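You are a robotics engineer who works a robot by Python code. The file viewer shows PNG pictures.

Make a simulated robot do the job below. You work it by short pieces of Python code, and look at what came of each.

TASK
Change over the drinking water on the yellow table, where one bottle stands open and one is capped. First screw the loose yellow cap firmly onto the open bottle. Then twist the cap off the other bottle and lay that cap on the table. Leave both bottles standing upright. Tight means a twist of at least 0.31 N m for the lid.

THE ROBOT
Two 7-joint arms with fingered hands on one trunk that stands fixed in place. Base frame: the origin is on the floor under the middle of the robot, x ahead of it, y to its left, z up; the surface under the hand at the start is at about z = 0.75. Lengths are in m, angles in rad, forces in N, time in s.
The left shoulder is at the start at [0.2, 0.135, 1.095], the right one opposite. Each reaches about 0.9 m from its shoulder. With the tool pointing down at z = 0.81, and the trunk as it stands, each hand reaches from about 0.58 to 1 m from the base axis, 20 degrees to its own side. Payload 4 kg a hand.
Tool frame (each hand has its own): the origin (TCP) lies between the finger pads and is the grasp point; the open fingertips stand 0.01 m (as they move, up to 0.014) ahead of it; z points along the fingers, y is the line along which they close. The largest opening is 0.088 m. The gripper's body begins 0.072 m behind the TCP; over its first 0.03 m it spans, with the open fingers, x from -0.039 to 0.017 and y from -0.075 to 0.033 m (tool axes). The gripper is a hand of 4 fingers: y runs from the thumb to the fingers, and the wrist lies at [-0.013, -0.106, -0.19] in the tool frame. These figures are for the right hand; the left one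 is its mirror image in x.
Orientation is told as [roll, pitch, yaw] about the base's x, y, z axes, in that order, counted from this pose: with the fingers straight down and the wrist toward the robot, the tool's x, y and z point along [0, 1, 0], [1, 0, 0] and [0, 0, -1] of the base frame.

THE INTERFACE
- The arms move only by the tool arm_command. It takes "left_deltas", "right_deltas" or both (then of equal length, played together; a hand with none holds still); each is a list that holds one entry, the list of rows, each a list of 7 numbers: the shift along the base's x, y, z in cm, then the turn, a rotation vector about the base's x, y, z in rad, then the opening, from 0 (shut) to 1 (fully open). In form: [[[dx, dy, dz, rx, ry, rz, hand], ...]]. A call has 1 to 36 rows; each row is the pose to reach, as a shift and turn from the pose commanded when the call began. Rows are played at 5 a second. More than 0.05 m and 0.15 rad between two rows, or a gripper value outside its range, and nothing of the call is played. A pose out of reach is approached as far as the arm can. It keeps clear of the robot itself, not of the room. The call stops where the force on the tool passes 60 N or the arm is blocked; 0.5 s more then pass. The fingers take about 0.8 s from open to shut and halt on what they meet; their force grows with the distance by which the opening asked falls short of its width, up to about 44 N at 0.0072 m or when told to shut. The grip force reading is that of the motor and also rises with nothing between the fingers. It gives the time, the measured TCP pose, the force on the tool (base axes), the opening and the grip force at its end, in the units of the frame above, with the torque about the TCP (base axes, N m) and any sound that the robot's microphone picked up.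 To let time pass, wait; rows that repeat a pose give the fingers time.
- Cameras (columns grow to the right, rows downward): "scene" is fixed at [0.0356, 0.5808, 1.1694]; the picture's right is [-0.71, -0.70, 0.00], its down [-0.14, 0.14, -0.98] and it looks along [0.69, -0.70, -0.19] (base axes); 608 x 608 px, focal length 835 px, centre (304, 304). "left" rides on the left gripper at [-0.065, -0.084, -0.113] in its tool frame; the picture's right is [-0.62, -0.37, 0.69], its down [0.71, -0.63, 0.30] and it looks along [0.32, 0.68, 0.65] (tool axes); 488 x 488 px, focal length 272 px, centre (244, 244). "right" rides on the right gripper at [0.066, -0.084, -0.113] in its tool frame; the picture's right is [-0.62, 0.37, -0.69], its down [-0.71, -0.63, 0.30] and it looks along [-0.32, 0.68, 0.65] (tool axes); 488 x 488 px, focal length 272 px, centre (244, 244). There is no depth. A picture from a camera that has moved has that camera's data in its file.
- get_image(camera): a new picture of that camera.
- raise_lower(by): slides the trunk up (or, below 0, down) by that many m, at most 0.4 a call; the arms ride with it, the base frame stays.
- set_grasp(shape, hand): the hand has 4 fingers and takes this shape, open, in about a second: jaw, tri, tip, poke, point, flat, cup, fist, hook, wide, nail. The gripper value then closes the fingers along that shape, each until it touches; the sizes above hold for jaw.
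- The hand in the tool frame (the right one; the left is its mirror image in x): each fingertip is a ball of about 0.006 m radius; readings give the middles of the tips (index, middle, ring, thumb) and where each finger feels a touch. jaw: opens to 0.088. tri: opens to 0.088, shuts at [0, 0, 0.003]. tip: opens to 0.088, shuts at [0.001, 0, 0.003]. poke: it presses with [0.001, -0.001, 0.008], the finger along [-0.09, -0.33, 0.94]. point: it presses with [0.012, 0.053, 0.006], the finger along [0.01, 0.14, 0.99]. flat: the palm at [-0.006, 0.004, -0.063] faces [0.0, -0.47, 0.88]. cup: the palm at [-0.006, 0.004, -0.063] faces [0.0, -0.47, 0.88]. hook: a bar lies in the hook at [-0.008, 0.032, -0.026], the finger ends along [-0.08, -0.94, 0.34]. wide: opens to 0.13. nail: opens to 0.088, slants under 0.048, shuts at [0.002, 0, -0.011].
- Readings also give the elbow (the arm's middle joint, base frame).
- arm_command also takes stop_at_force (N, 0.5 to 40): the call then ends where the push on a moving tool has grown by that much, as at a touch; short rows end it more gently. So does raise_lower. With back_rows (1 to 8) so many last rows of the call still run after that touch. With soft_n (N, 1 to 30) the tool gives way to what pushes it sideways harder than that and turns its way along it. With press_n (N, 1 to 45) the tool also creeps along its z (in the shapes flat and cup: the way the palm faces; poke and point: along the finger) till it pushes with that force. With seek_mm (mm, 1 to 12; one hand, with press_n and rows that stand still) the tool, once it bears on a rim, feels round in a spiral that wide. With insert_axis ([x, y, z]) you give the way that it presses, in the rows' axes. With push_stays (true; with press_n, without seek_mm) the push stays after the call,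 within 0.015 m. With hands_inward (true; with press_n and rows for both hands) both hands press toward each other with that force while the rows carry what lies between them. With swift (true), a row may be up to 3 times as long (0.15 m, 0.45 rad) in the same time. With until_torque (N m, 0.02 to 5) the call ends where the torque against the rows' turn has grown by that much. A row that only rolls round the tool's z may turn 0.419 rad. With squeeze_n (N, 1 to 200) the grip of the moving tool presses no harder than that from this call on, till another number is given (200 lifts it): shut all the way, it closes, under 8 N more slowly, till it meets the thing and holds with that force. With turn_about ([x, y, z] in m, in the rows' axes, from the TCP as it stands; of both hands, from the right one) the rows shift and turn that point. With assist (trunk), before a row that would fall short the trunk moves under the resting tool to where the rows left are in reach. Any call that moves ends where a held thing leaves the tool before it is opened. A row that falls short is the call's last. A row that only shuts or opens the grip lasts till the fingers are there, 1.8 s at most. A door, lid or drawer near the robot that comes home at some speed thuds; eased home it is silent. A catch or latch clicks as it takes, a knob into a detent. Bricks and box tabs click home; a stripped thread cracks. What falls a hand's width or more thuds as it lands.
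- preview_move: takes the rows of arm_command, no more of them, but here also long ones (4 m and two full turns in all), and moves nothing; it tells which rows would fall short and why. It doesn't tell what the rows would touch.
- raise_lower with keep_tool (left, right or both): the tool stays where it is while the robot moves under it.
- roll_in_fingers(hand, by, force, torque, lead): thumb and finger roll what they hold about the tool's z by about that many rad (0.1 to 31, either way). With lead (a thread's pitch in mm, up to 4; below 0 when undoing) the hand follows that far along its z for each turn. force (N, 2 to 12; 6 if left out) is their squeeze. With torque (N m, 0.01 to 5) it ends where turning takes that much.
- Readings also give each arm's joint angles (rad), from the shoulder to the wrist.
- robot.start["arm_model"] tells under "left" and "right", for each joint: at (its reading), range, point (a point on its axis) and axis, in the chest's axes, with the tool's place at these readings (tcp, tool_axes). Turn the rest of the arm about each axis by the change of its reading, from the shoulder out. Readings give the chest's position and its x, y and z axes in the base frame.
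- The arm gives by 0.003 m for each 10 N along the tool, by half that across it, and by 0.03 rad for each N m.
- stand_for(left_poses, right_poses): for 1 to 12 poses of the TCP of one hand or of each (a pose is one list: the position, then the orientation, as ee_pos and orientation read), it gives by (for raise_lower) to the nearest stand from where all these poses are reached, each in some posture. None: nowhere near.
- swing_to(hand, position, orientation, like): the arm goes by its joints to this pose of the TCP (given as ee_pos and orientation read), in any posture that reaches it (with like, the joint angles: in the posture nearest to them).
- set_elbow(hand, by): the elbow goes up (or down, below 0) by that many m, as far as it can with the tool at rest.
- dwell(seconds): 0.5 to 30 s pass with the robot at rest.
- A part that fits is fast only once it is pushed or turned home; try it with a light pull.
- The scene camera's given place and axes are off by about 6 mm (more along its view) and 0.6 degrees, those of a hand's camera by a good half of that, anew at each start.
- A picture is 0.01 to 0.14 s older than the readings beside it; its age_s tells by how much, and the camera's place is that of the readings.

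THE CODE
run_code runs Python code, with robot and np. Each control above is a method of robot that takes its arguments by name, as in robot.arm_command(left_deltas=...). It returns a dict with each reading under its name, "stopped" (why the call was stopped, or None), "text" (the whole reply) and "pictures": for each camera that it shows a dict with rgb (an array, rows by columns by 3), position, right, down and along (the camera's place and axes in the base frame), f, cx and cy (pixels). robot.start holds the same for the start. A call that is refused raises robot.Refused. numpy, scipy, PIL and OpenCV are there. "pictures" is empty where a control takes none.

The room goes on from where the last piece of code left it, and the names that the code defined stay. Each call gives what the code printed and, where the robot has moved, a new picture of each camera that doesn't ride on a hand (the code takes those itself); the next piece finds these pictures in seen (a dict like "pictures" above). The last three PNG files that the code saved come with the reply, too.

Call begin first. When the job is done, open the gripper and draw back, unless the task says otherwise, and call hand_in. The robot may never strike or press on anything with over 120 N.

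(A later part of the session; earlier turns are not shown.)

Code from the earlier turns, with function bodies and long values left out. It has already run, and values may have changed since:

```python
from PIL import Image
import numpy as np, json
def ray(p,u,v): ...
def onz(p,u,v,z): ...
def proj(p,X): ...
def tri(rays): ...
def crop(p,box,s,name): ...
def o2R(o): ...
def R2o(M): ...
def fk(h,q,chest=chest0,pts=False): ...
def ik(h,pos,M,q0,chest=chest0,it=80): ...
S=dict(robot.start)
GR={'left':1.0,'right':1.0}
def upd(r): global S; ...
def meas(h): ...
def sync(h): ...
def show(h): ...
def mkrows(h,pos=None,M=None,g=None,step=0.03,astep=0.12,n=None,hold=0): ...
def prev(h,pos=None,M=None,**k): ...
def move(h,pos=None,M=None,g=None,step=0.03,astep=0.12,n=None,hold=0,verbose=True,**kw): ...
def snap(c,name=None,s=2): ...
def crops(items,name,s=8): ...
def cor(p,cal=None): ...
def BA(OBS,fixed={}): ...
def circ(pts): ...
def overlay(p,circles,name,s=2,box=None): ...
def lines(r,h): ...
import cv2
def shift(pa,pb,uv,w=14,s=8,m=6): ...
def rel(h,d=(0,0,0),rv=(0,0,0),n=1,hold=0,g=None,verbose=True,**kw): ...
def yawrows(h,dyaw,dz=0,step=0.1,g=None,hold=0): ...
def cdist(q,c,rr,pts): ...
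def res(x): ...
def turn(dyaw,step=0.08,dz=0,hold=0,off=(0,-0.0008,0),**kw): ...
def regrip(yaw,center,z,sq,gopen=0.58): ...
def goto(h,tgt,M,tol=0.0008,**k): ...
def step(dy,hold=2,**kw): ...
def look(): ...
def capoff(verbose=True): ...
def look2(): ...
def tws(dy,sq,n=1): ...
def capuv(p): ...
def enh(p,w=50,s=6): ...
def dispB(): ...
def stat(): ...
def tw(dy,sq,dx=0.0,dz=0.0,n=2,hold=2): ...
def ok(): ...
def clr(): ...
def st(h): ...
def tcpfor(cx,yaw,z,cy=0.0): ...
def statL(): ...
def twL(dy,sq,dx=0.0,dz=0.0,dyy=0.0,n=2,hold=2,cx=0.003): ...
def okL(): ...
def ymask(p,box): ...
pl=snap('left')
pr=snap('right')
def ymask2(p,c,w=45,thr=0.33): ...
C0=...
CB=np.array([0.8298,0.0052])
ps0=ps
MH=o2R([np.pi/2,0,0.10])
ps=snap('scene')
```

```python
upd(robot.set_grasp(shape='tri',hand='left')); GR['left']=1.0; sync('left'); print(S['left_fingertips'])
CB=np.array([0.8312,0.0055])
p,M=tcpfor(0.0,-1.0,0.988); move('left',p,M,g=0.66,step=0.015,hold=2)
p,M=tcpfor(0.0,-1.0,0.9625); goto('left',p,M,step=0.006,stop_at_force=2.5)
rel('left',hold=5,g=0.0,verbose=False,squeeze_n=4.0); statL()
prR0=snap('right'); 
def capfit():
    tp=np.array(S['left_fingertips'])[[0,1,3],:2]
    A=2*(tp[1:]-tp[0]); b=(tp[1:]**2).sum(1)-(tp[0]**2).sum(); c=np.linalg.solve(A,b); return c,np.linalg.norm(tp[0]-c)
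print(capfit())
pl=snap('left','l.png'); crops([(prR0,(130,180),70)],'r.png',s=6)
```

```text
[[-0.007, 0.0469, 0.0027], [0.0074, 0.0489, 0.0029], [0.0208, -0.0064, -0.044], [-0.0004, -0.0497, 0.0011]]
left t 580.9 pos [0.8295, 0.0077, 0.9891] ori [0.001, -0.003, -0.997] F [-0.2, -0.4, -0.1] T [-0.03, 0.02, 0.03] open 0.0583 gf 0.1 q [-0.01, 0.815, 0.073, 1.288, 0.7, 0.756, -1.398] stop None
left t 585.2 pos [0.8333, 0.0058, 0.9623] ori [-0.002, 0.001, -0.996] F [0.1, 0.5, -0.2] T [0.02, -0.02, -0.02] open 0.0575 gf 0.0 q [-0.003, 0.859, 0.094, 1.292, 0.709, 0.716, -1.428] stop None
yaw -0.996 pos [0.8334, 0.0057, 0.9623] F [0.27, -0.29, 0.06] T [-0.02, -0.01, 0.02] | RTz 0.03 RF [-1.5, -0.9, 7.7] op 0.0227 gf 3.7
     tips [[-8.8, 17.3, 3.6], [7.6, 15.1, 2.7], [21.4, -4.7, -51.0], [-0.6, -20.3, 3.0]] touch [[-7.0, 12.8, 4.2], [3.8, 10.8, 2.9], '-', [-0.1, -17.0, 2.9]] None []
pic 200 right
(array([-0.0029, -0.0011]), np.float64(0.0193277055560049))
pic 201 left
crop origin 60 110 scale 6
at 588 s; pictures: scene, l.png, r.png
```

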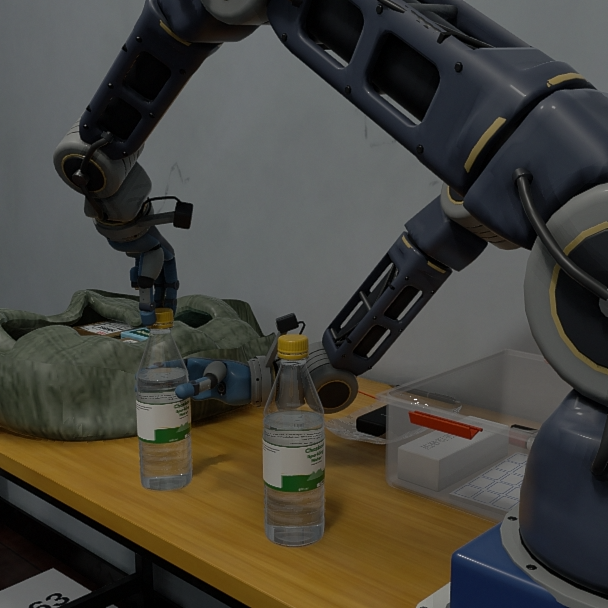

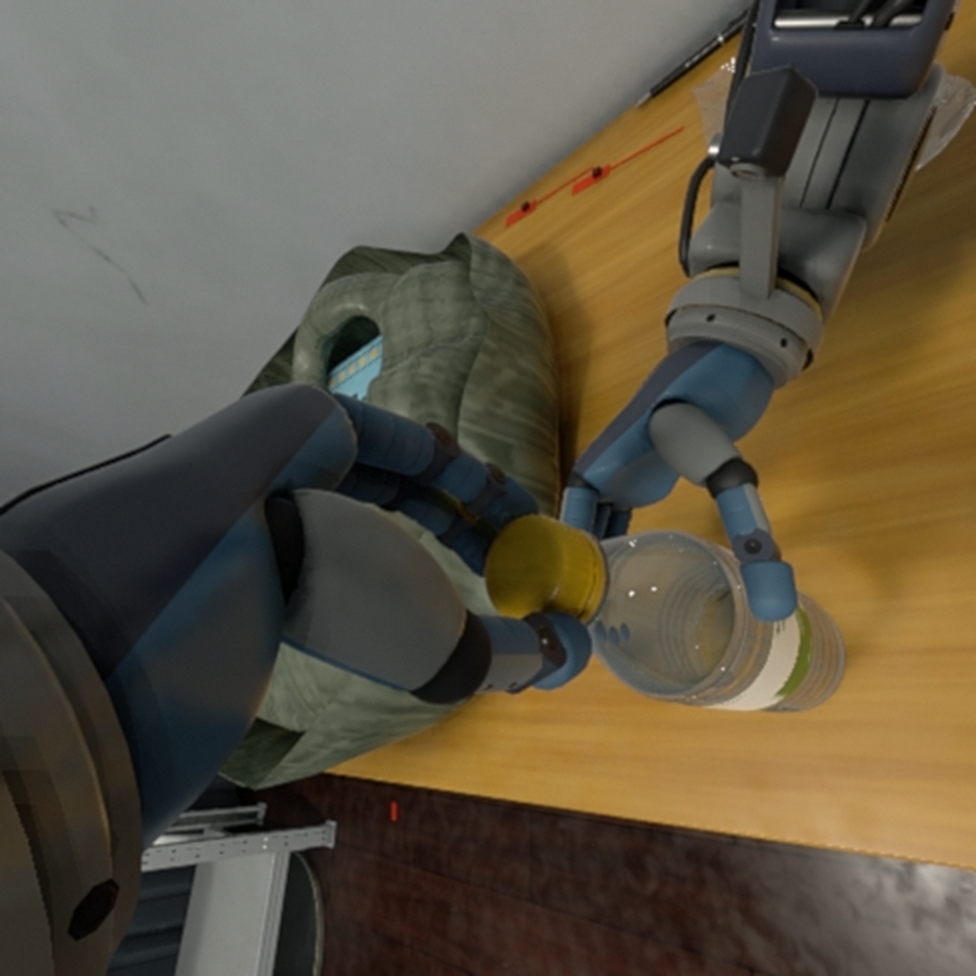

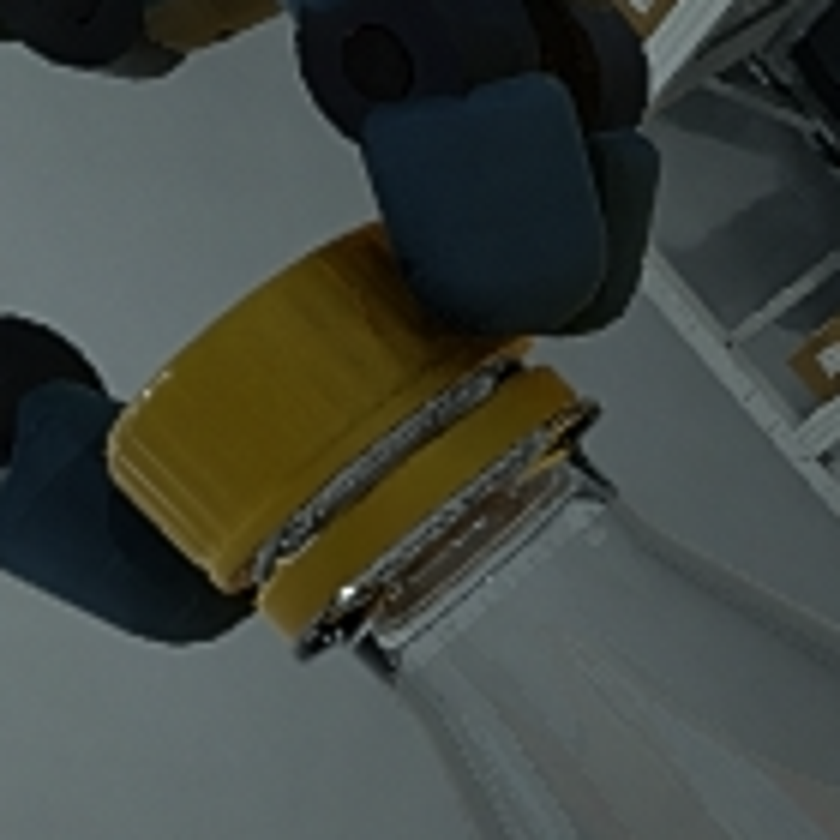

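```python
twL(0,18,hold=5,cx=-0.003)
for i in range(6):
    T=twL(0.05,18,cx=-0.003)
    if not okL() or T>0.24: break
```

```text
yaw -0.996 pos [0.8334, 0.0061, 0.962] F [0.89, 0.6, -0.12] T [-0.02, 0.0, 0.04] | RTz 0.0 RF [-1.5, -1.1, 7.7] op 0.0188 gf 18.1
     tips [[-8.8, 17.3, 3.6], [7.6, 13.0, 3.1], [21.1, -4.8, -55.6], [0.3, -19.9, 3.3]] touch [[-7.8, 13.9, 3.8], [4.8, 9.3, 4.3], '-', [-1.5, -15.5, 1.6]] None []
yaw -0.947 pos [0.8331, 0.0062, 0.9619] F [2.05, 1.07, 0.12] T [-0.02, 0.01, -0.01] | RTz 0.02 RF [-3.1, -2.7, 10.2] op 0.0188 gf 17.9
     tips [[-8.8, 17.3, 3.6], [7.6, 13.0, 3.1], [21.1, -4.8, -55.6], [1.4, -18.8, 2.3]] touch [[-8.0, 13.7, 4.3], [5.7, 8.7, 4.3], '-', [-0.3, -16.1, 1.4]] None []
yaw -0.902 pos [0.8328, 0.0062, 0.9622] F [1.86, 0.78, -0.07] T [-0.04, 0.0, -0.02] | RTz 0.03 RF [-3.5, -1.2, 9.2] op 0.0179 gf 18.2
     tips [[-8.4, 16.5, 4.3], [7.6, 13.0, 3.1], [21.1, -4.8, -55.6], [1.8, -18.2, 2.3]] touch [[-8.2, 14.5, 4.1], [5.5, 11.0, 5.2], '-', [1.5, -16.4, 1.5]] None []
yaw -0.850 pos [0.8319, 0.0063, 0.9625] F [1.34, 0.26, -0.12] T [-0.01, -0.05, -0.16] | RTz 0.13 RF [-2.8, -1.7, 8.3] op 0.0183 gf 18.0
     tips [[-7.0, 17.3, 4.0], [7.6, 13.0, 3.1], [21.1, -4.8, -55.6], [1.8, -18.2, 2.3]] touch [[-6.4, 14.3, 3.5], [6.0, 11.1, 3.5], '-', [1.1, -16.5, 1.7]] None []
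yaw -0.806 pos [0.8324, 0.0062, 0.9623] F [-0.42, 0.66, -0.08] T [-0.04, -0.02, -0.2] | RTz 0.16 RF [-0.3, -0.7, 8.4] op 0.0182 gf 18.4
     tips [[-7.0, 17.3, 4.0], [7.6, 13.0, 3.1], [21.1, -4.8, -55.6], [1.3, -20.1, 2.2]] touch [[-5.6, 14.5, 4.0], [6.4, 10.2, 3.2], '-', [1.4, -16.2, 1.7]] None []
yaw -0.757 pos [0.8322, 0.0065, 0.9626] F [0.66, 0.64, 0.28] T [0.0, -0.01, -0.3] | RTz 0.26 RF [-0.2, -1.0, 8.9] op 0.0179 gf 18.0
     tips [[-7.0, 17.3, 4.0], [7.6, 13.0, 3.1], [21.1, -4.8, -55.6], [1.3, -20.1, 2.2]] touch [[-6.4, 13.7, 4.0], [5.8, 10.3, 3.2], '-', [1.0, -16.3, 2.1]] None []
at 594 s; pictures: scene
```

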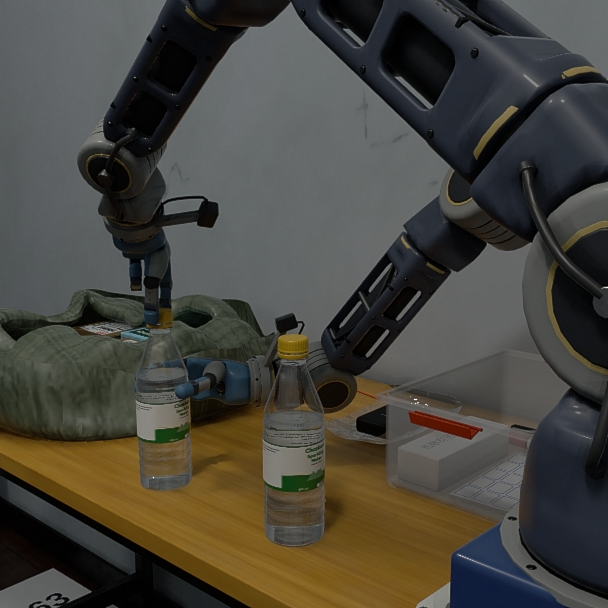

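```python
twL(0,28,hold=5,cx=-0.003)
for i in range(4):
    T=twL(0.04,28,cx=-0.003)
    if not okL() or T>0.37: break
if okL():
    twL(0,36,hold=5,cx=-0.003)
```

```text
yaw -0.742 pos [0.8335, 0.0092, 0.9639] F [3.34, 3.29, -0.03] T [-0.02, -0.06, 0.09] | RTz -0.04 RF [-3.2, -6.6, 10.0] op 0.0133 gf 28.4
     tips [[-8.8, 20.1, 5.3], [8.4, -1.8, -3.5], [21.1, -4.8, -55.6], [-4.6, -13.9, 2.0]] touch [[-9.2, 17.1, 3.5], '-', '-', [-4.5, -11.5, 0.9]] None []
yaw -0.702 pos [0.8334, 0.0086, 0.9629] F [3.64, 4.73, -0.65] T [0.0, -0.05, 0.03] | RTz -0.04 RF [-3.1, -6.7, 10.3] op 0.0132 gf 28.0
     tips [[-7.6, 20.3, 3.9], [8.4, -1.8, -3.5], [21.1, -4.8, -55.6], [-3.5, -13.7, 0.7]] touch [[-8.8, 17.0, 4.5], [3.5, 1.6, -4.0], '-', [-4.9, -11.2, 0.9]] None []
yaw -0.664 pos [0.8341, 0.0092, 0.9626] F [4.2, 5.78, 0.37] T [-0.07, -0.08, 0.06] | RTz -0.05 RF [-6.6, -7.1, 10.8] op 0.0087 gf 28.2
     tips [[-5.5, 17.3, 4.3], [8.4, -6.0, -4.6], [21.1, -4.8, -55.6], [0.1, -10.8, 0.6]] touch [[-6.7, 14.7, 4.3], '-', '-', [-2.5, -8.1, 0.0]] None []
at 598 s; pictures: scene
```

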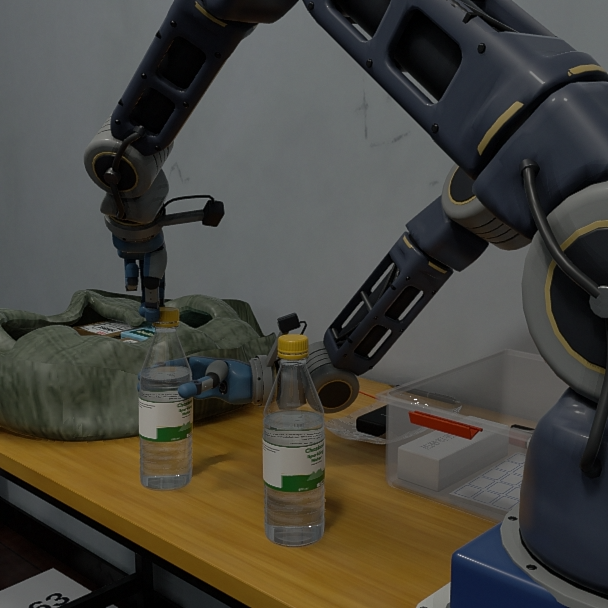

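```python
pr1=snap('right')
F=np.array(S['left_mean force']); d=np.r_[F[:2]/np.linalg.norm(F[:2]),0]
rel('left',d*0.005,n=2,hold=3,g=0.0,verbose=False,squeeze_n=8.0); statL()
rel('left',hold=3,g=0.35,verbose=False); statL()
rel('left',hold=3,g=0.66,verbose=False); statL()
pr=snap('right'); pl=snap('left','l.png'); crops([(prR0,(130,180),60),(pr1,(150,170),60),(pr,(130,180),60)],'r.png',s=5)
st('right')
```

```text
pic 202 right
yaw -0.664 pos [0.836, 0.0119, 0.9643] F [5.92, 3.66, 0.75] T [-0.01, -0.06, 0.08] | RTz -0.01 RF [-6.0, -4.5, 10.0] op 0.0058 gf 8.5
     tips [[-8.2, 13.8, 5.3], [8.4, 1.2, 0.7], [21.1, -4.8, -55.6], [-0.2, -14.1, 3.1]] touch [[-9.1, 12.1, 4.8], '-', '-', [-3.1, -11.2, 2.4]] None []
yaw -0.664 pos [0.836, 0.0121, 0.9645] F [1.42, 0.71, -0.25] T [0.01, -0.01, 0.0] | RTz 0.02 RF [0.0, 0.8, 8.6] op 0.0319 gf 0.1
     tips [[-6.8, 22.3, 3.8], [8.6, 21.8, 2.5], [20.8, -6.5, -46.6], [-0.2, -22.9, 2.4]] touch None None []
yaw -0.664 pos [0.836, 0.0121, 0.9645] F [-0.05, -0.13, 0.11] T [-0.01, 0.01, 0.02] | RTz 0.02 RF [0.9, 0.3, 7.8] op 0.0562 gf 0.0
     tips [[-7.0, 35.2, 3.7], [7.7, 35.6, 2.7], [20.8, -6.5, -46.6], [0.3, -35.6, 1.8]] touch None None []
pic 203 right
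pic 204 left
crop origin 70 120 scale 5
crop origin 90 110 scale 5
crop origin 70 120 scale 5
right pos [0.8336, 0.0054, 0.8733] yaw [1.579, -0.012, 0.097] F [0.9, 0.3, 7.8] mF [0.97, 0.28, 7.95] T [0.01, -0.09, 0.02] op 0.0492 gf 30.2 
   tips [[0.005, 0.0276, 0.0025], [-0.0093, 0.028, 0.0035], [-0.0224, 0.0275, 0.0011], [0.001, -0.0377, 0.0018]] 
    ['right_touch: [[0.0044, 0.0242, 0.0038], [-0.0089, 0.0253, 0.0034], [-0.022, 0.0245, 0.0008], [0.001, -0.0354, -0.0039]]'] None
at 603 s; pictures: scene, l.png, r.png
```

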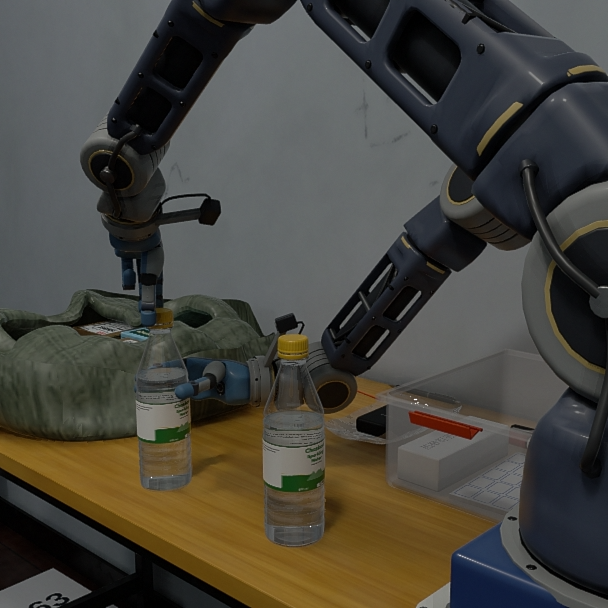

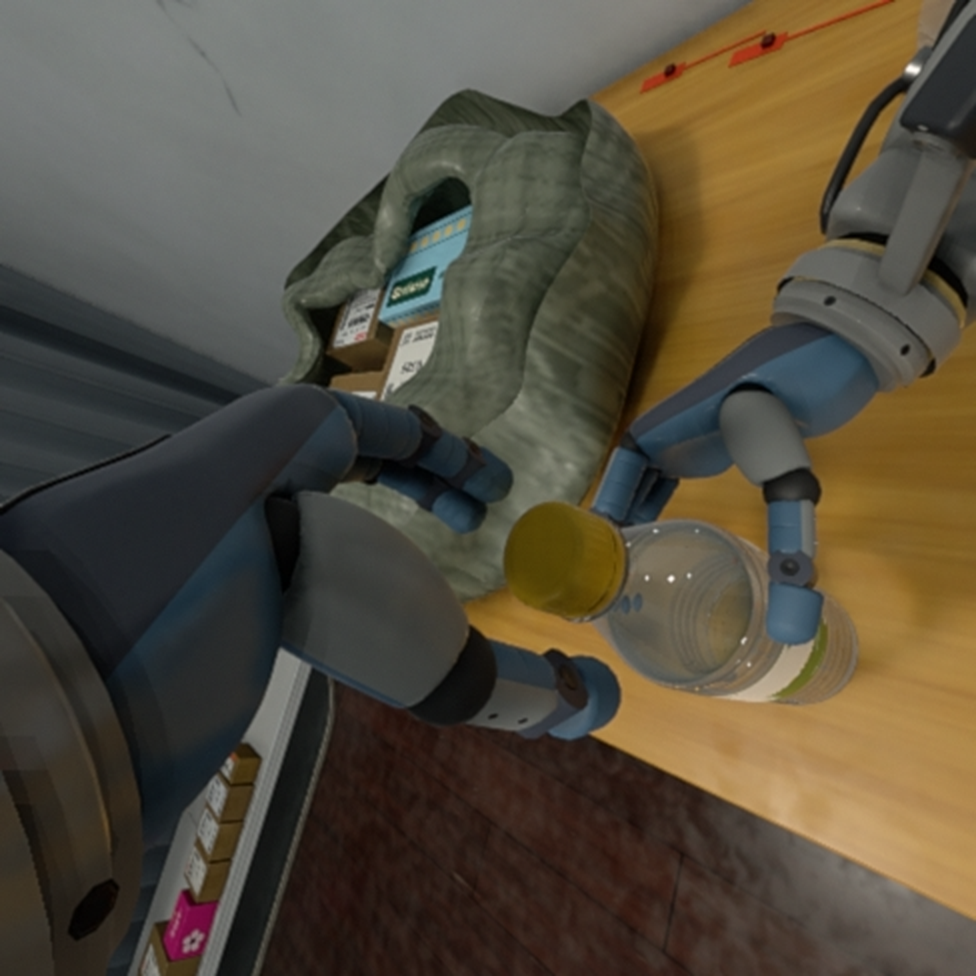

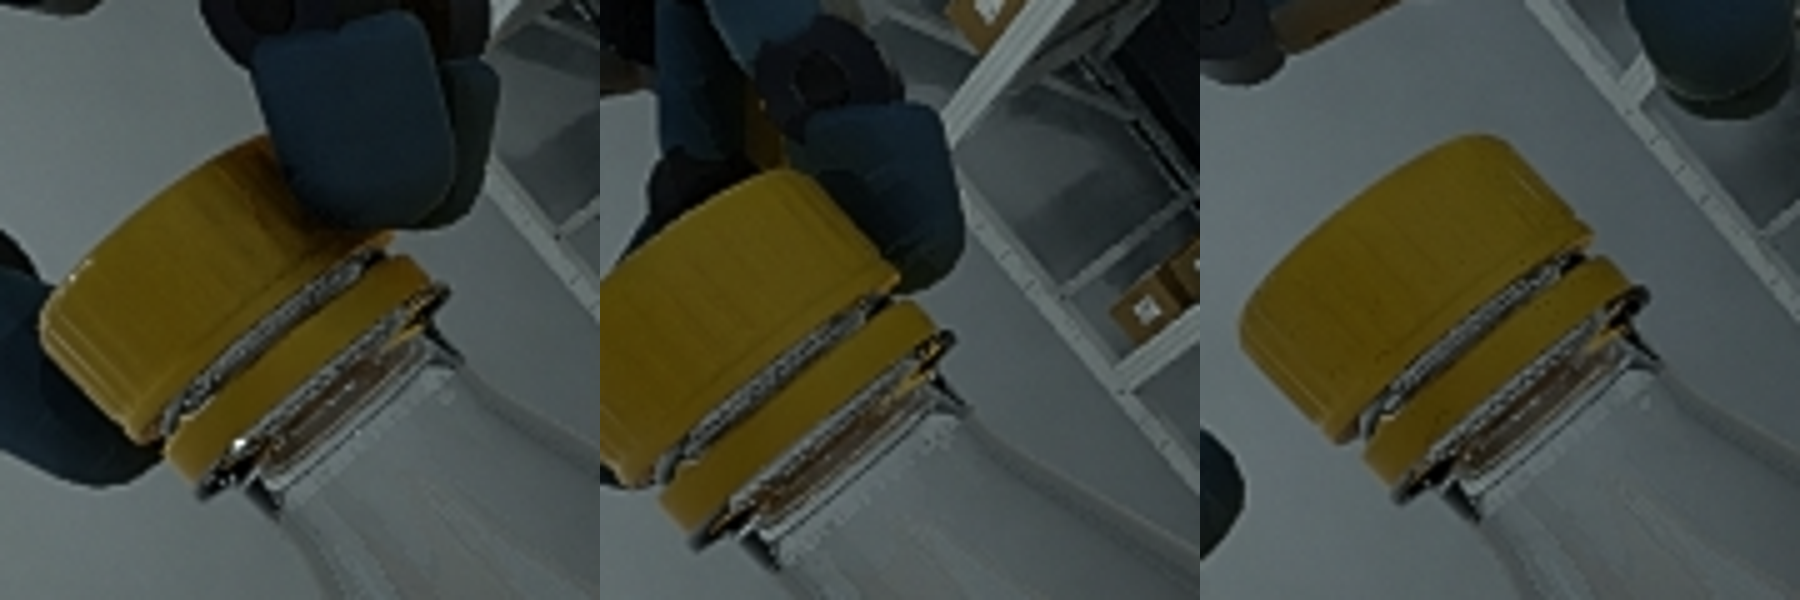

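```python
from scipy import ndimage as ndi, optimize as opt
def avgpic(c,n=3):
    ps_=[robot.get_image(camera=c)['pictures'][c] for _ in range(n)]
    p=dict(ps_[-1]); p['f32']=np.mean([q['rgb'].astype(np.float32) for q in ps_],0); p['cam']=c; return p
def projN(q,P):
    d=P-np.array(q['position']); z=d@np.array(q['along'])
    return np.stack([q['cx']+q['f']*(d@np.array(q['right']))/z,q['cy']+q['f']*(d@np.array(q['down']))/z],-1)
def unwrap(p,C,z0=0.944,z1=0.970,r=0.0155,half=1.45,nth=580,nz=104):
    q=cor(p); v=np.array(q['position'])[:2]-C[:2]; th0=np.arctan2(v[1],v[0])
    th=th0+np.linspace(-half,half,nth); zz=np.linspace(z1,z0,nz)
    P=np.stack([C[0]+r*np.cos(th)[None]+0*zz[:,None],C[1]+r*np.sin(th)[None]+0*zz[:,None],zz[:,None]+0*th[None]],-1)
    uv=projN(q,P)-0.5; a=p.get('f32',p['rgb'].astype(np.float32))
    return np.stack([ndi.map_coordinates(a[...,k],[uv[...,1],uv[...,0]],order=3) for k in range(3)],-1),th
def enhu(u):
    g=u[...,0]+u[...,1]; g=ndi.gaussian_filter(g,(5,1)); hp=g-ndi.gaussian_filter(g,(0,16))
    return np.clip(u*1.3+8*hp[...,None],0,255).astype(np.uint8)
pa={c:avgpic(c,4) for c in ('right','left','scene')}
C=np.array([0.8310,0.0052])
Image.fromarray(np.vstack([enhu(unwrap(pa[c],C)[0]) for c in pa])).resize((1160,624)).save('u.png')
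overlay(pa['left'],[((C[0],C[1],0.9655),0.0150),((C[0],C[1],0.9535),0.0155)],'l.png',s=8,box=(235,230,335,330))
overlay(pa['right'],[((C[0],C[1],0.9655),0.0150),((C[0],C[1],0.9535),0.0155)],'r.png',s=8,box=(65,125,175,235))
```

```text
at 603 s; pictures: u.png, l.png, r.png
```

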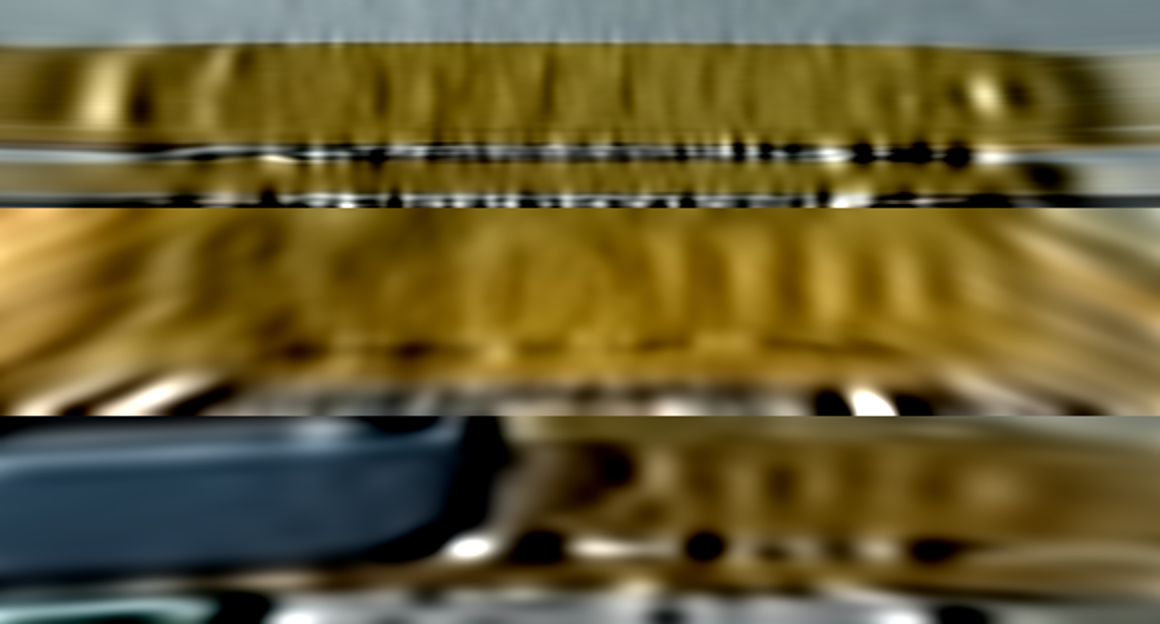

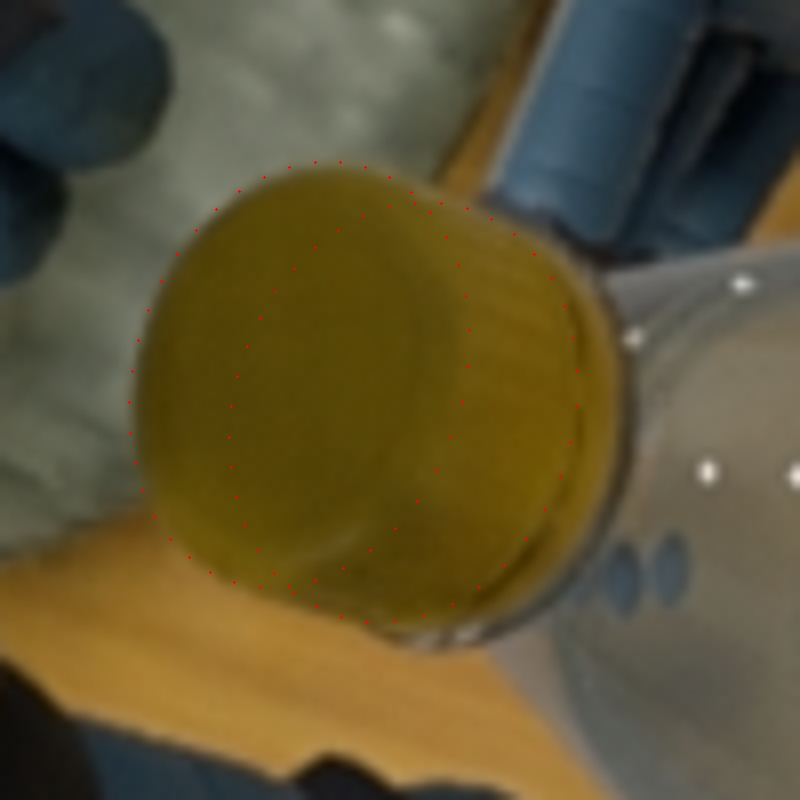

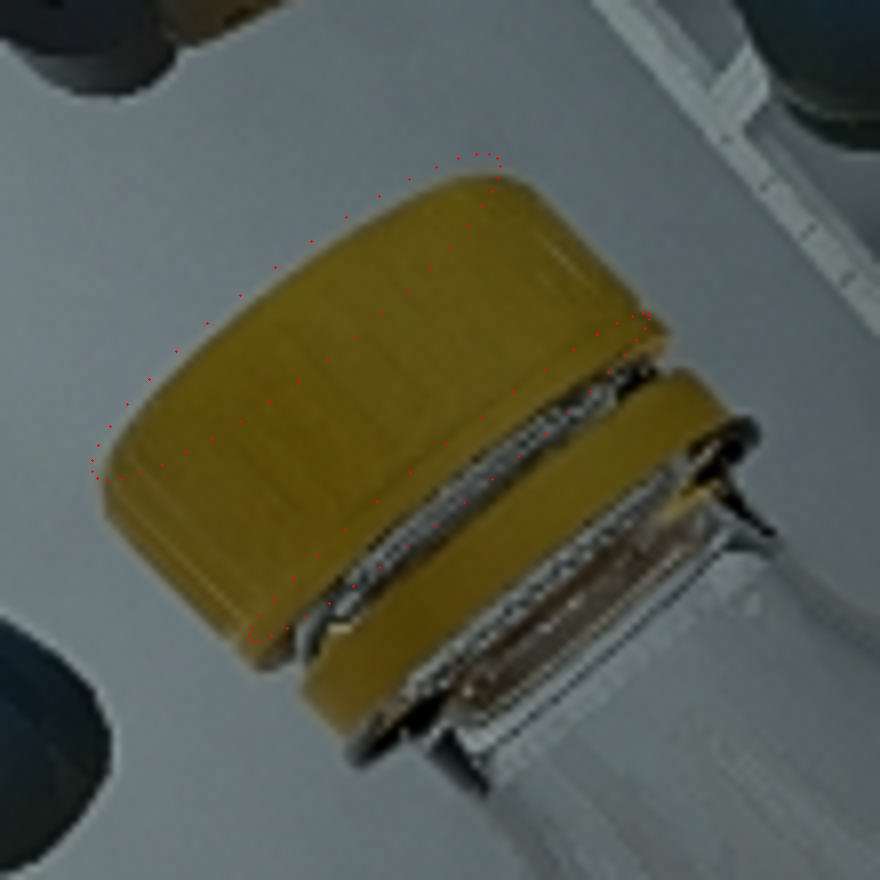

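```python
CB=np.array([0.8308,0.0052])
def capfit2():
    c1,r1=capfit()
    t=S.get('left_touch')
    if 'left_touch' in S['text'] and t and all(t[i] is not None for i in (0,1,3)):
        tp=np.array([t[i][:2] for i in (0,1,3)])
        c2=opt.least_squares(lambda c:np.linalg.norm(tp-c,axis=1)-0.0155,c1).x
        return (c1+c2)/2,c1,c2
    return c1,c1,None
def centre(cx,z=None,it=3,tol=0.0008):
    for i in range(it):
        rel('left',hold=5,g=0.0,verbose=False,squeeze_n=3.0); statL()
        c,c1,c2=capfit2(); print('   cap in tool',c.round(4),c1.round(4),None if c2 is None else c2.round(4))
        pt,Mt=meas('left'); e=np.array([c[0]-cx,c[1]]); dz=0 if z is None else z-pt[2]
        if (abs(e[0])<tol and abs(e[1])<0.002 and abs(dz)<0.0012) or i==it-1: break
        rel('left',hold=2,g=0.45,verbose=False)
        rel('left',(Mt[:,0]*e[0]+Mt[:,1]*e[1])*[1,1,0]+[0,0,dz],hold=3,verbose=False)
p,M=tcpfor(0.0,-1.1,0.9625); goto('left',p,M,step=0.006,astep=0.1,stop_at_force=3)
centre(0.0,0.9625)
```

```text
left t 607.4 pos [0.8307, 0.0062, 0.9622] ori [0.005, -0.001, -1.099] F [-0.5, -0.7, 0.7] T [0.0, -0.06, 0.02] open 0.0563 gf 0.0 q [0.026, 0.881, 0.138, 1.253, 0.661, 0.777, -1.484] stop None
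yaw -1.099 pos [0.8307, 0.006, 0.9621] F [0.22, -0.24, -0.01] T [0.0, 0.05, 0.01] | RTz -0.02 RF [0.8, 0.8, 8.2] op 0.0252 gf 2.9
     tips [[-7.1, 17.8, 2.3], [8.1, 15.5, 2.4], [20.8, -6.5, -50.1], [0.2, -21.5, 3.2]] touch [[-5.9, 14.5, 3.3], [5.3, 12.2, 3.1], '-', [0.0, -14.9, 3.4]] None []
   cap in tool [-0.0031 -0.001 ] [-0.0023 -0.0016] [-0.0039 -0.0004]
yaw -1.099 pos [0.8268, 0.0048, 0.9631] F [0.39, -0.83, 0.17] T [0.01, 0.0, 0.01] | RTz 0.03 RF [-1.0, 0.5, 7.1] op 0.0237 gf 2.7
     tips [[-7.5, 17.6, 4.3], [8.0, 17.9, 3.2], [21.3, -5.5, -50.1], [0.5, -20.1, 3.3]] touch [[-5.8, 14.0, 4.0], [6.0, 14.8, 3.8], '-', [0.0, -15.4, 3.1]] None []
   cap in tool [ 0.0008 -0.0001] [ 0.0006 -0.0004] [0.0011 0.0001]
yaw -1.099 pos [0.8265, 0.0054, 0.9614] F [0.29, -0.74, 0.02] T [-0.05, 0.0, 0.03] | RTz 0.03 RF [-0.1, 0.5, 7.5] op 0.0268 gf 3.3
     tips [[-6.7, 18.6, 2.6], [6.9, 18.8, 2.8], [21.1, -5.1, -50.8], [0.1, -20.4, 2.0]] touch [[-6.4, 15.0, 2.7], [4.5, 15.0, 2.6], '-', [-0.3, -14.2, 2.0]] None []
   cap in tool [-0.0003  0.0003] [ 0.0004 -0.0003] [-0.0011  0.0008]
at 618 s; pictures: scene
```

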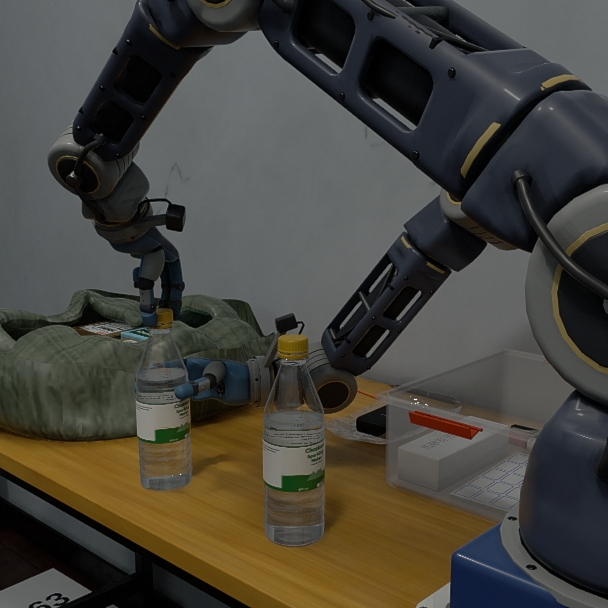

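```python
REC=[]
def rec():
    d={k:S[k] for k in S if k.startswith(('left_','right_'))}; d['pl']=avgpic('left',3); d['pr']=avgpic('right',2); d['ps']=avgpic('scene',1); REC.append(d)
    print('     Rtips z',[round(t[2]*1000,1) for t in S['right_fingertips']],'Ryaw',S['right_orientation'])
twL(0,20,hold=6,cx=0); rec()
for i in range(7):
    T=twL(0.04,20,cx=0,n=1,hold=3); rec()
    if not okL() or T>0.24: break
def strip(recs,name):
    rows=[]
    for d in recs:
        a=d['pl']['f32']; M=cv2.getRotationMatrix2D((275,283),-80,6); M[:,2]+=np.array([220-275,60-283])
        b=cv2.warpAffine(a,M,(440,280),flags=cv2.INTER_CUBIC); g=b[...,0]+b[...,1]; g=ndi.gaussian_filter(g,(6,1)); hp=g-ndi.gaussian_filter(g,(0,14))
        rows.append(np.clip(b*1.3+6*hp[...,None],0,255).astype(np.uint8)[60:240])
    Image.fromarray(np.vstack(rows)).save(name)
strip(REC,'u.png')
```

```text
yaw -1.099 pos [0.8265, 0.0055, 0.9613] F [0.34, -0.93, 0.19] T [-0.01, 0.02, 0.0] | RTz 0.02 RF [-0.1, 0.6, 8.3] op 0.0221 gf 20.7
     tips [[-8.3, 17.4, 3.3], [8.1, 18.7, 2.9], [20.8, -3.8, -54.2], [0.0, -17.7, 1.7]] touch [[-7.1, 15.2, 3.3], [6.9, 14.6, 3.0], '-', [-0.2, -14.1, 1.7]] None []
     Rtips z [4.1, 3.5, 0.1, 1.8] Ryaw [1.578, -0.01, 0.099]
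yaw -1.062 pos [0.8265, 0.0056, 0.9612] F [-0.31, -0.7, -0.03] T [-0.02, -0.01, -0.04] | RTz 0.04 RF [2.0, 1.6, 7.8] op 0.0221 gf 20.4
     tips [[-8.3, 17.4, 3.3], [8.1, 18.7, 2.9], [20.8, -3.8, -54.2], [0.6, -18.0, 2.6]] touch [[-7.2, 15.2, 3.7], [6.2, 15.7, 3.3], '-', [-0.2, -14.6, 2.1]] None []
     Rtips z [4.1, 3.5, 0.1, 1.8] Ryaw [1.578, -0.01, 0.099]
yaw -1.022 pos [0.8264, 0.0056, 0.9614] F [-0.32, -1.39, -0.13] T [-0.04, 0.0, -0.06] | RTz 0.03 RF [2.5, 1.7, 8.5] op 0.0221 gf 20.3
     tips [[-8.3, 17.4, 3.3], [8.1, 18.7, 2.9], [20.8, -3.8, -54.2], [0.6, -18.0, 2.6]] touch [[-7.0, 13.5, 3.1], [6.3, 13.8, 2.8], '-', [1.5, -14.0, 1.8]] None []
     Rtips z [4.1, 2.9, 0.1, 1.8] Ryaw [1.578, -0.007, 0.102]
yaw -0.978 pos [0.8262, 0.0055, 0.9612] F [-1.25, -1.85, 0.18] T [0.03, -0.02, -0.11] | RTz 0.09 RF [1.4, 0.4, 8.8] op 0.0221 gf 19.7
     tips [[-8.3, 17.4, 3.3], [8.1, 18.7, 2.9], [21.3, -4.3, -54.5], [2.0, -18.1, 1.8]] touch [[-6.9, 14.3, 2.2], [7.3, 14.7, 3.2], '-', [1.2, -14.1, 2.3]] None []
     Rtips z [4.1, 2.9, 0.1, 1.8] Ryaw [1.579, -0.007, 0.103]
yaw -0.946 pos [0.8261, 0.0056, 0.9612] F [-1.16, -1.68, 0.06] T [-0.07, -0.02, -0.16] | RTz 0.12 RF [2.2, 2.4, 9.4] op 0.0222 gf 19.7
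     tips [[-8.3, 17.4, 3.3], [8.1, 18.7, 2.9], [21.3, -4.3, -54.5], [2.0, -18.1, 1.8]] touch [[-6.8, 14.1, 2.5], [6.8, 14.5, 3.1], '-', [0.9, -15.2, 2.4]] None []
     Rtips z [4.1, 2.9, 0.1, 1.8] Ryaw [1.579, -0.009, 0.103]
yaw -0.908 pos [0.8261, 0.0058, 0.9615] F [-0.58, -2.08, -0.38] T [-0.04, 0.0, -0.24] | RTz 0.18 RF [0.9, 2.2, 8.3] op 0.0221 gf 19.8
     tips [[-8.3, 17.4, 3.3], [8.1, 18.7, 2.9], [21.3, -4.3, -54.5], [2.0, -18.1, 1.8]] touch [[-6.1, 14.3, 3.0], [6.5, 15.3, 3.5], '-', [0.8, -14.7, 1.7]] None []
     Rtips z [4.1, 2.9, 1.4, 2.3] Ryaw [1.575, -0.006, 0.102]
yaw -0.871 pos [0.8263, 0.0059, 0.9615] F [-1.24, -1.65, -0.18] T [-0.02, 0.01, -0.33] | RTz 0.25 RF [2.7, 0.9, 8.4] op 0.0222 gf 19.8
     tips [[-8.3, 17.4, 3.3], [8.1, 18.7, 2.9], [21.3, -4.3, -54.5], [2.0, -18.1, 1.8]] touch [[-6.4, 13.8, 2.5], [6.9, 14.8, 3.9], '-', [1.7, -14.9, 1.9]] None []
     Rtips z [4.1, 2.9, 1.4, 2.3] Ryaw [1.577, -0.006, 0.109]
at 625 s; pictures: scene, u.png
```

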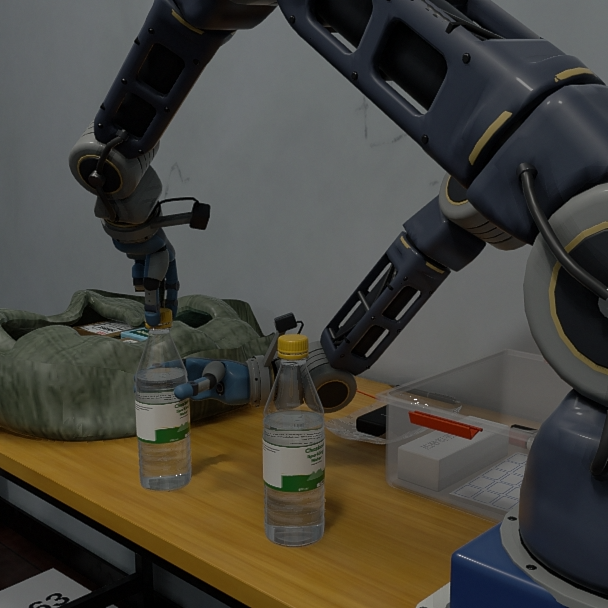

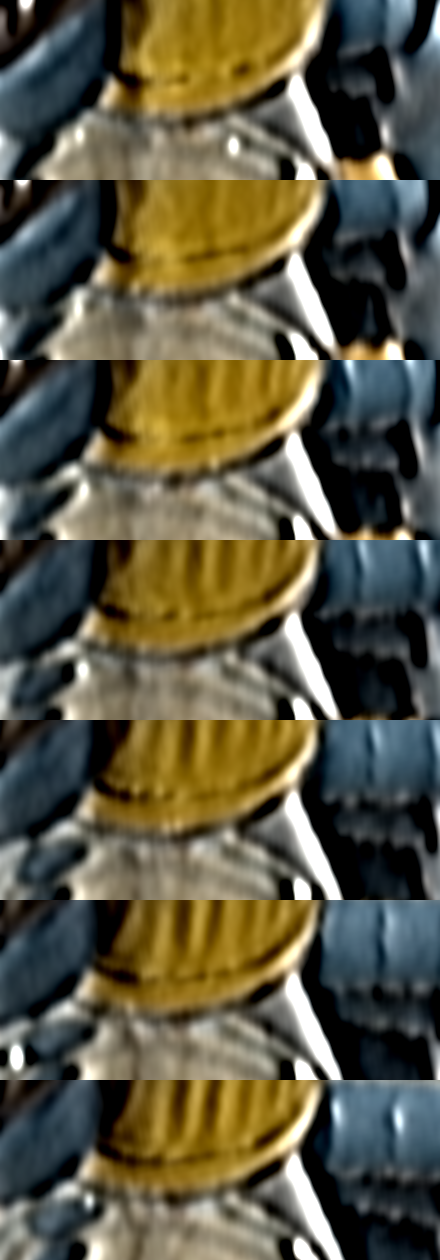

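```python
def ok2():
    tp=np.array(S['left_fingertips'])
    return okL() and tp[1][1]>0.0125 and tp[0][1]>0.0125 and np.linalg.norm(np.array(S['left_mean force'])[:2])<5
for sq,Tl in [(24,0.0),(28,0.34)]:
    T=twL(0,sq,hold=4,cx=0)
    while ok2() and T<Tl:
        T=twL(0.03,sq,cx=0,n=1,hold=3)
    if not ok2(): break
rec()
```

```text
yaw -0.873 pos [0.8262, 0.0058, 0.9617] F [-1.61, -2.12, 0.12] T [0.01, 0.01, -0.37] | RTz 0.33 RF [3.4, 1.3, 8.2] op 0.0213 gf 24.3
     tips [[-7.2, 16.9, 2.9], [8.1, 18.7, 2.9], [21.3, -4.3, -54.5], [0.6, -17.9, 1.5]] touch [[-6.2, 15.5, 2.0], [7.2, 15.5, 3.3], '-', [1.3, -15.1, 2.0]] None []
yaw -0.873 pos [0.8262, 0.0058, 0.9617] F [-1.68, -2.19, -0.07] T [-0.01, 0.0, -0.38] | RTz 0.33 RF [3.0, 1.9, 9.0] op 0.0203 gf 27.8
     tips [[-7.2, 16.9, 2.9], [8.1, 18.7, 2.9], [21.3, -4.3, -54.5], [0.6, -17.9, 1.5]] touch [[-5.0, 15.1, 2.4], [7.3, 15.3, 2.5], '-', [1.7, -15.1, 2.5]] None []
     Rtips z [2.9, 2.9, 1.4, 2.3] Ryaw [1.577, -0.008, 0.111]
at 628 s; pictures: scene
```

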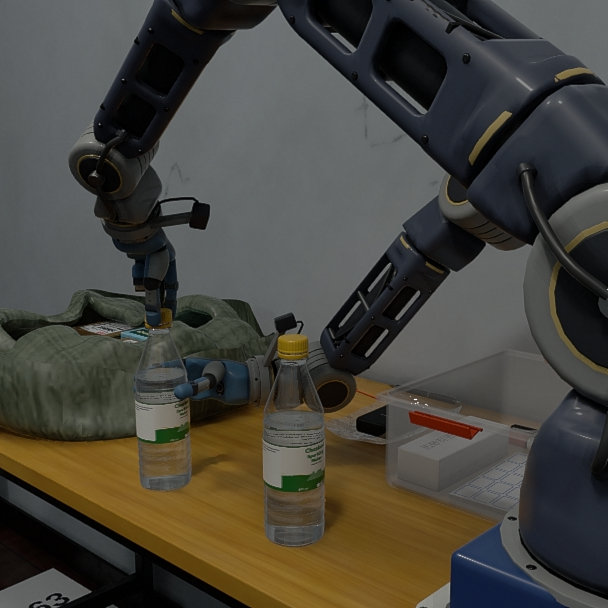

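```python
for sq,Tl in [(32,0.42),(36,0.48)]:
    T=twL(0,sq,hold=3,cx=0); k=0
    while ok2() and T<Tl and k<4:
        T=twL(0.03,sq,cx=0,n=1,hold=3); k+=1
    if not ok2(): break
rec()
```

```text
yaw -0.857 pos [0.8294, 0.0089, 0.9627] F [2.06, 0.75, -0.24] T [-0.06, -0.08, 0.11] | RTz 0.04 RF [-6.0, -4.3, 11.9] op 0.018 gf 32.3
     tips [[-8.7, 20.1, 4.1], [8.2, 9.3, -0.5], [21.3, -4.3, -54.5], [-6.4, -14.5, 2.1]] touch [[-8.8, 18.6, 4.0], [5.0, 7.0, 4.2], '-', [-7.2, -11.9, 1.8]] None []
     Rtips z [3.5, 3.1, -0.1, 2.5] Ryaw [1.577, -0.012, 0.103]
at 629 s; pictures: scene
```

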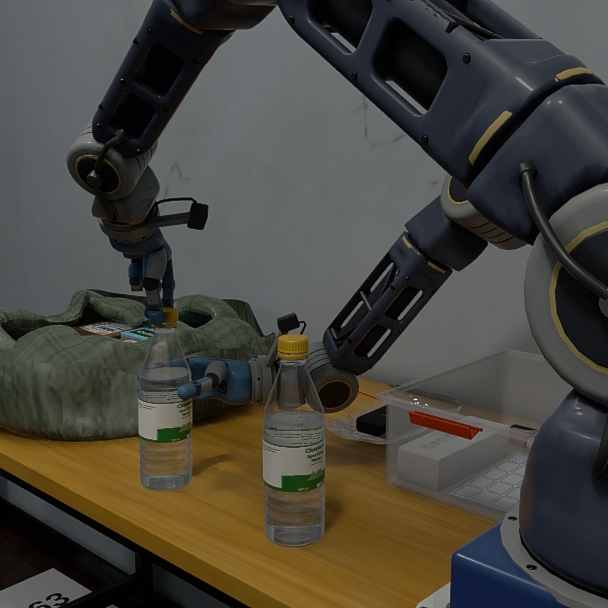

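```python
def release():
    F=np.array(S['left_contact_force']); d=np.r_[F[:2]/np.linalg.norm(F[:2]),0]
    rel('left',d*0.003,n=1,hold=2,g=0.0,verbose=False,squeeze_n=8.0)
    rel('left',hold=3,g=0.38,verbose=False)
    rel('left',hold=3,g=0.6,verbose=False); statL()
release(); st('right')
rel('left',(0,0,0.03),n=3,hold=2,verbose=False)
pb={c:avgpic(c,4) for c in ('right','left','scene')}
C=np.array([0.8310,0.0052])
Image.fromarray(np.vstack([enhu(unwrap(p[c],C)[0]) for c in ('right','scene','left') for p in (pa,pb)])).resize((1160,1248)).save('u.png')
crops([(pa['right'],(120,178),55),(pb['right'],(120,178),55)],'r.png',s=7)
```

```text
yaw -0.862 pos [0.8298, 0.0066, 0.9617] F [0.16, 0.03, 0.2] T [0.02, -0.02, 0.01] | RTz 0.0 RF [1.5, 0.5, 8.3] op 0.0522 gf 0.2
     tips [[-7.7, 33.2, 4.7], [7.3, 31.9, 2.6], [21.0, -5.9, -47.3], [-0.2, -33.3, 2.1]] touch None None []
right pos [0.8323, 0.0052, 0.8723] yaw [1.577, -0.01, 0.099] F [1.5, 0.5, 8.3] mF [0.89, 0.07, 7.77] T [0.0, -0.11, 0.0] op 0.0493 gf 29.8 
   tips [[0.006, 0.0275, 0.0033], [-0.0089, 0.0279, 0.0031], [-0.0229, 0.0281, 0.0003], [0.0008, -0.0376, 0.0016]] 
    ['right_touch: [[0.0049, 0.0245, 0.002], [-0.0083, 0.0245, 0.0029], [-0.0224, 0.0252, 0.0018], [0.0009, -0.0348, -0.0029]]'] None
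crop origin 65 123 scale 7
crop origin 65 123 scale 7
at 634 s; pictures: scene, u.png, r.png
```

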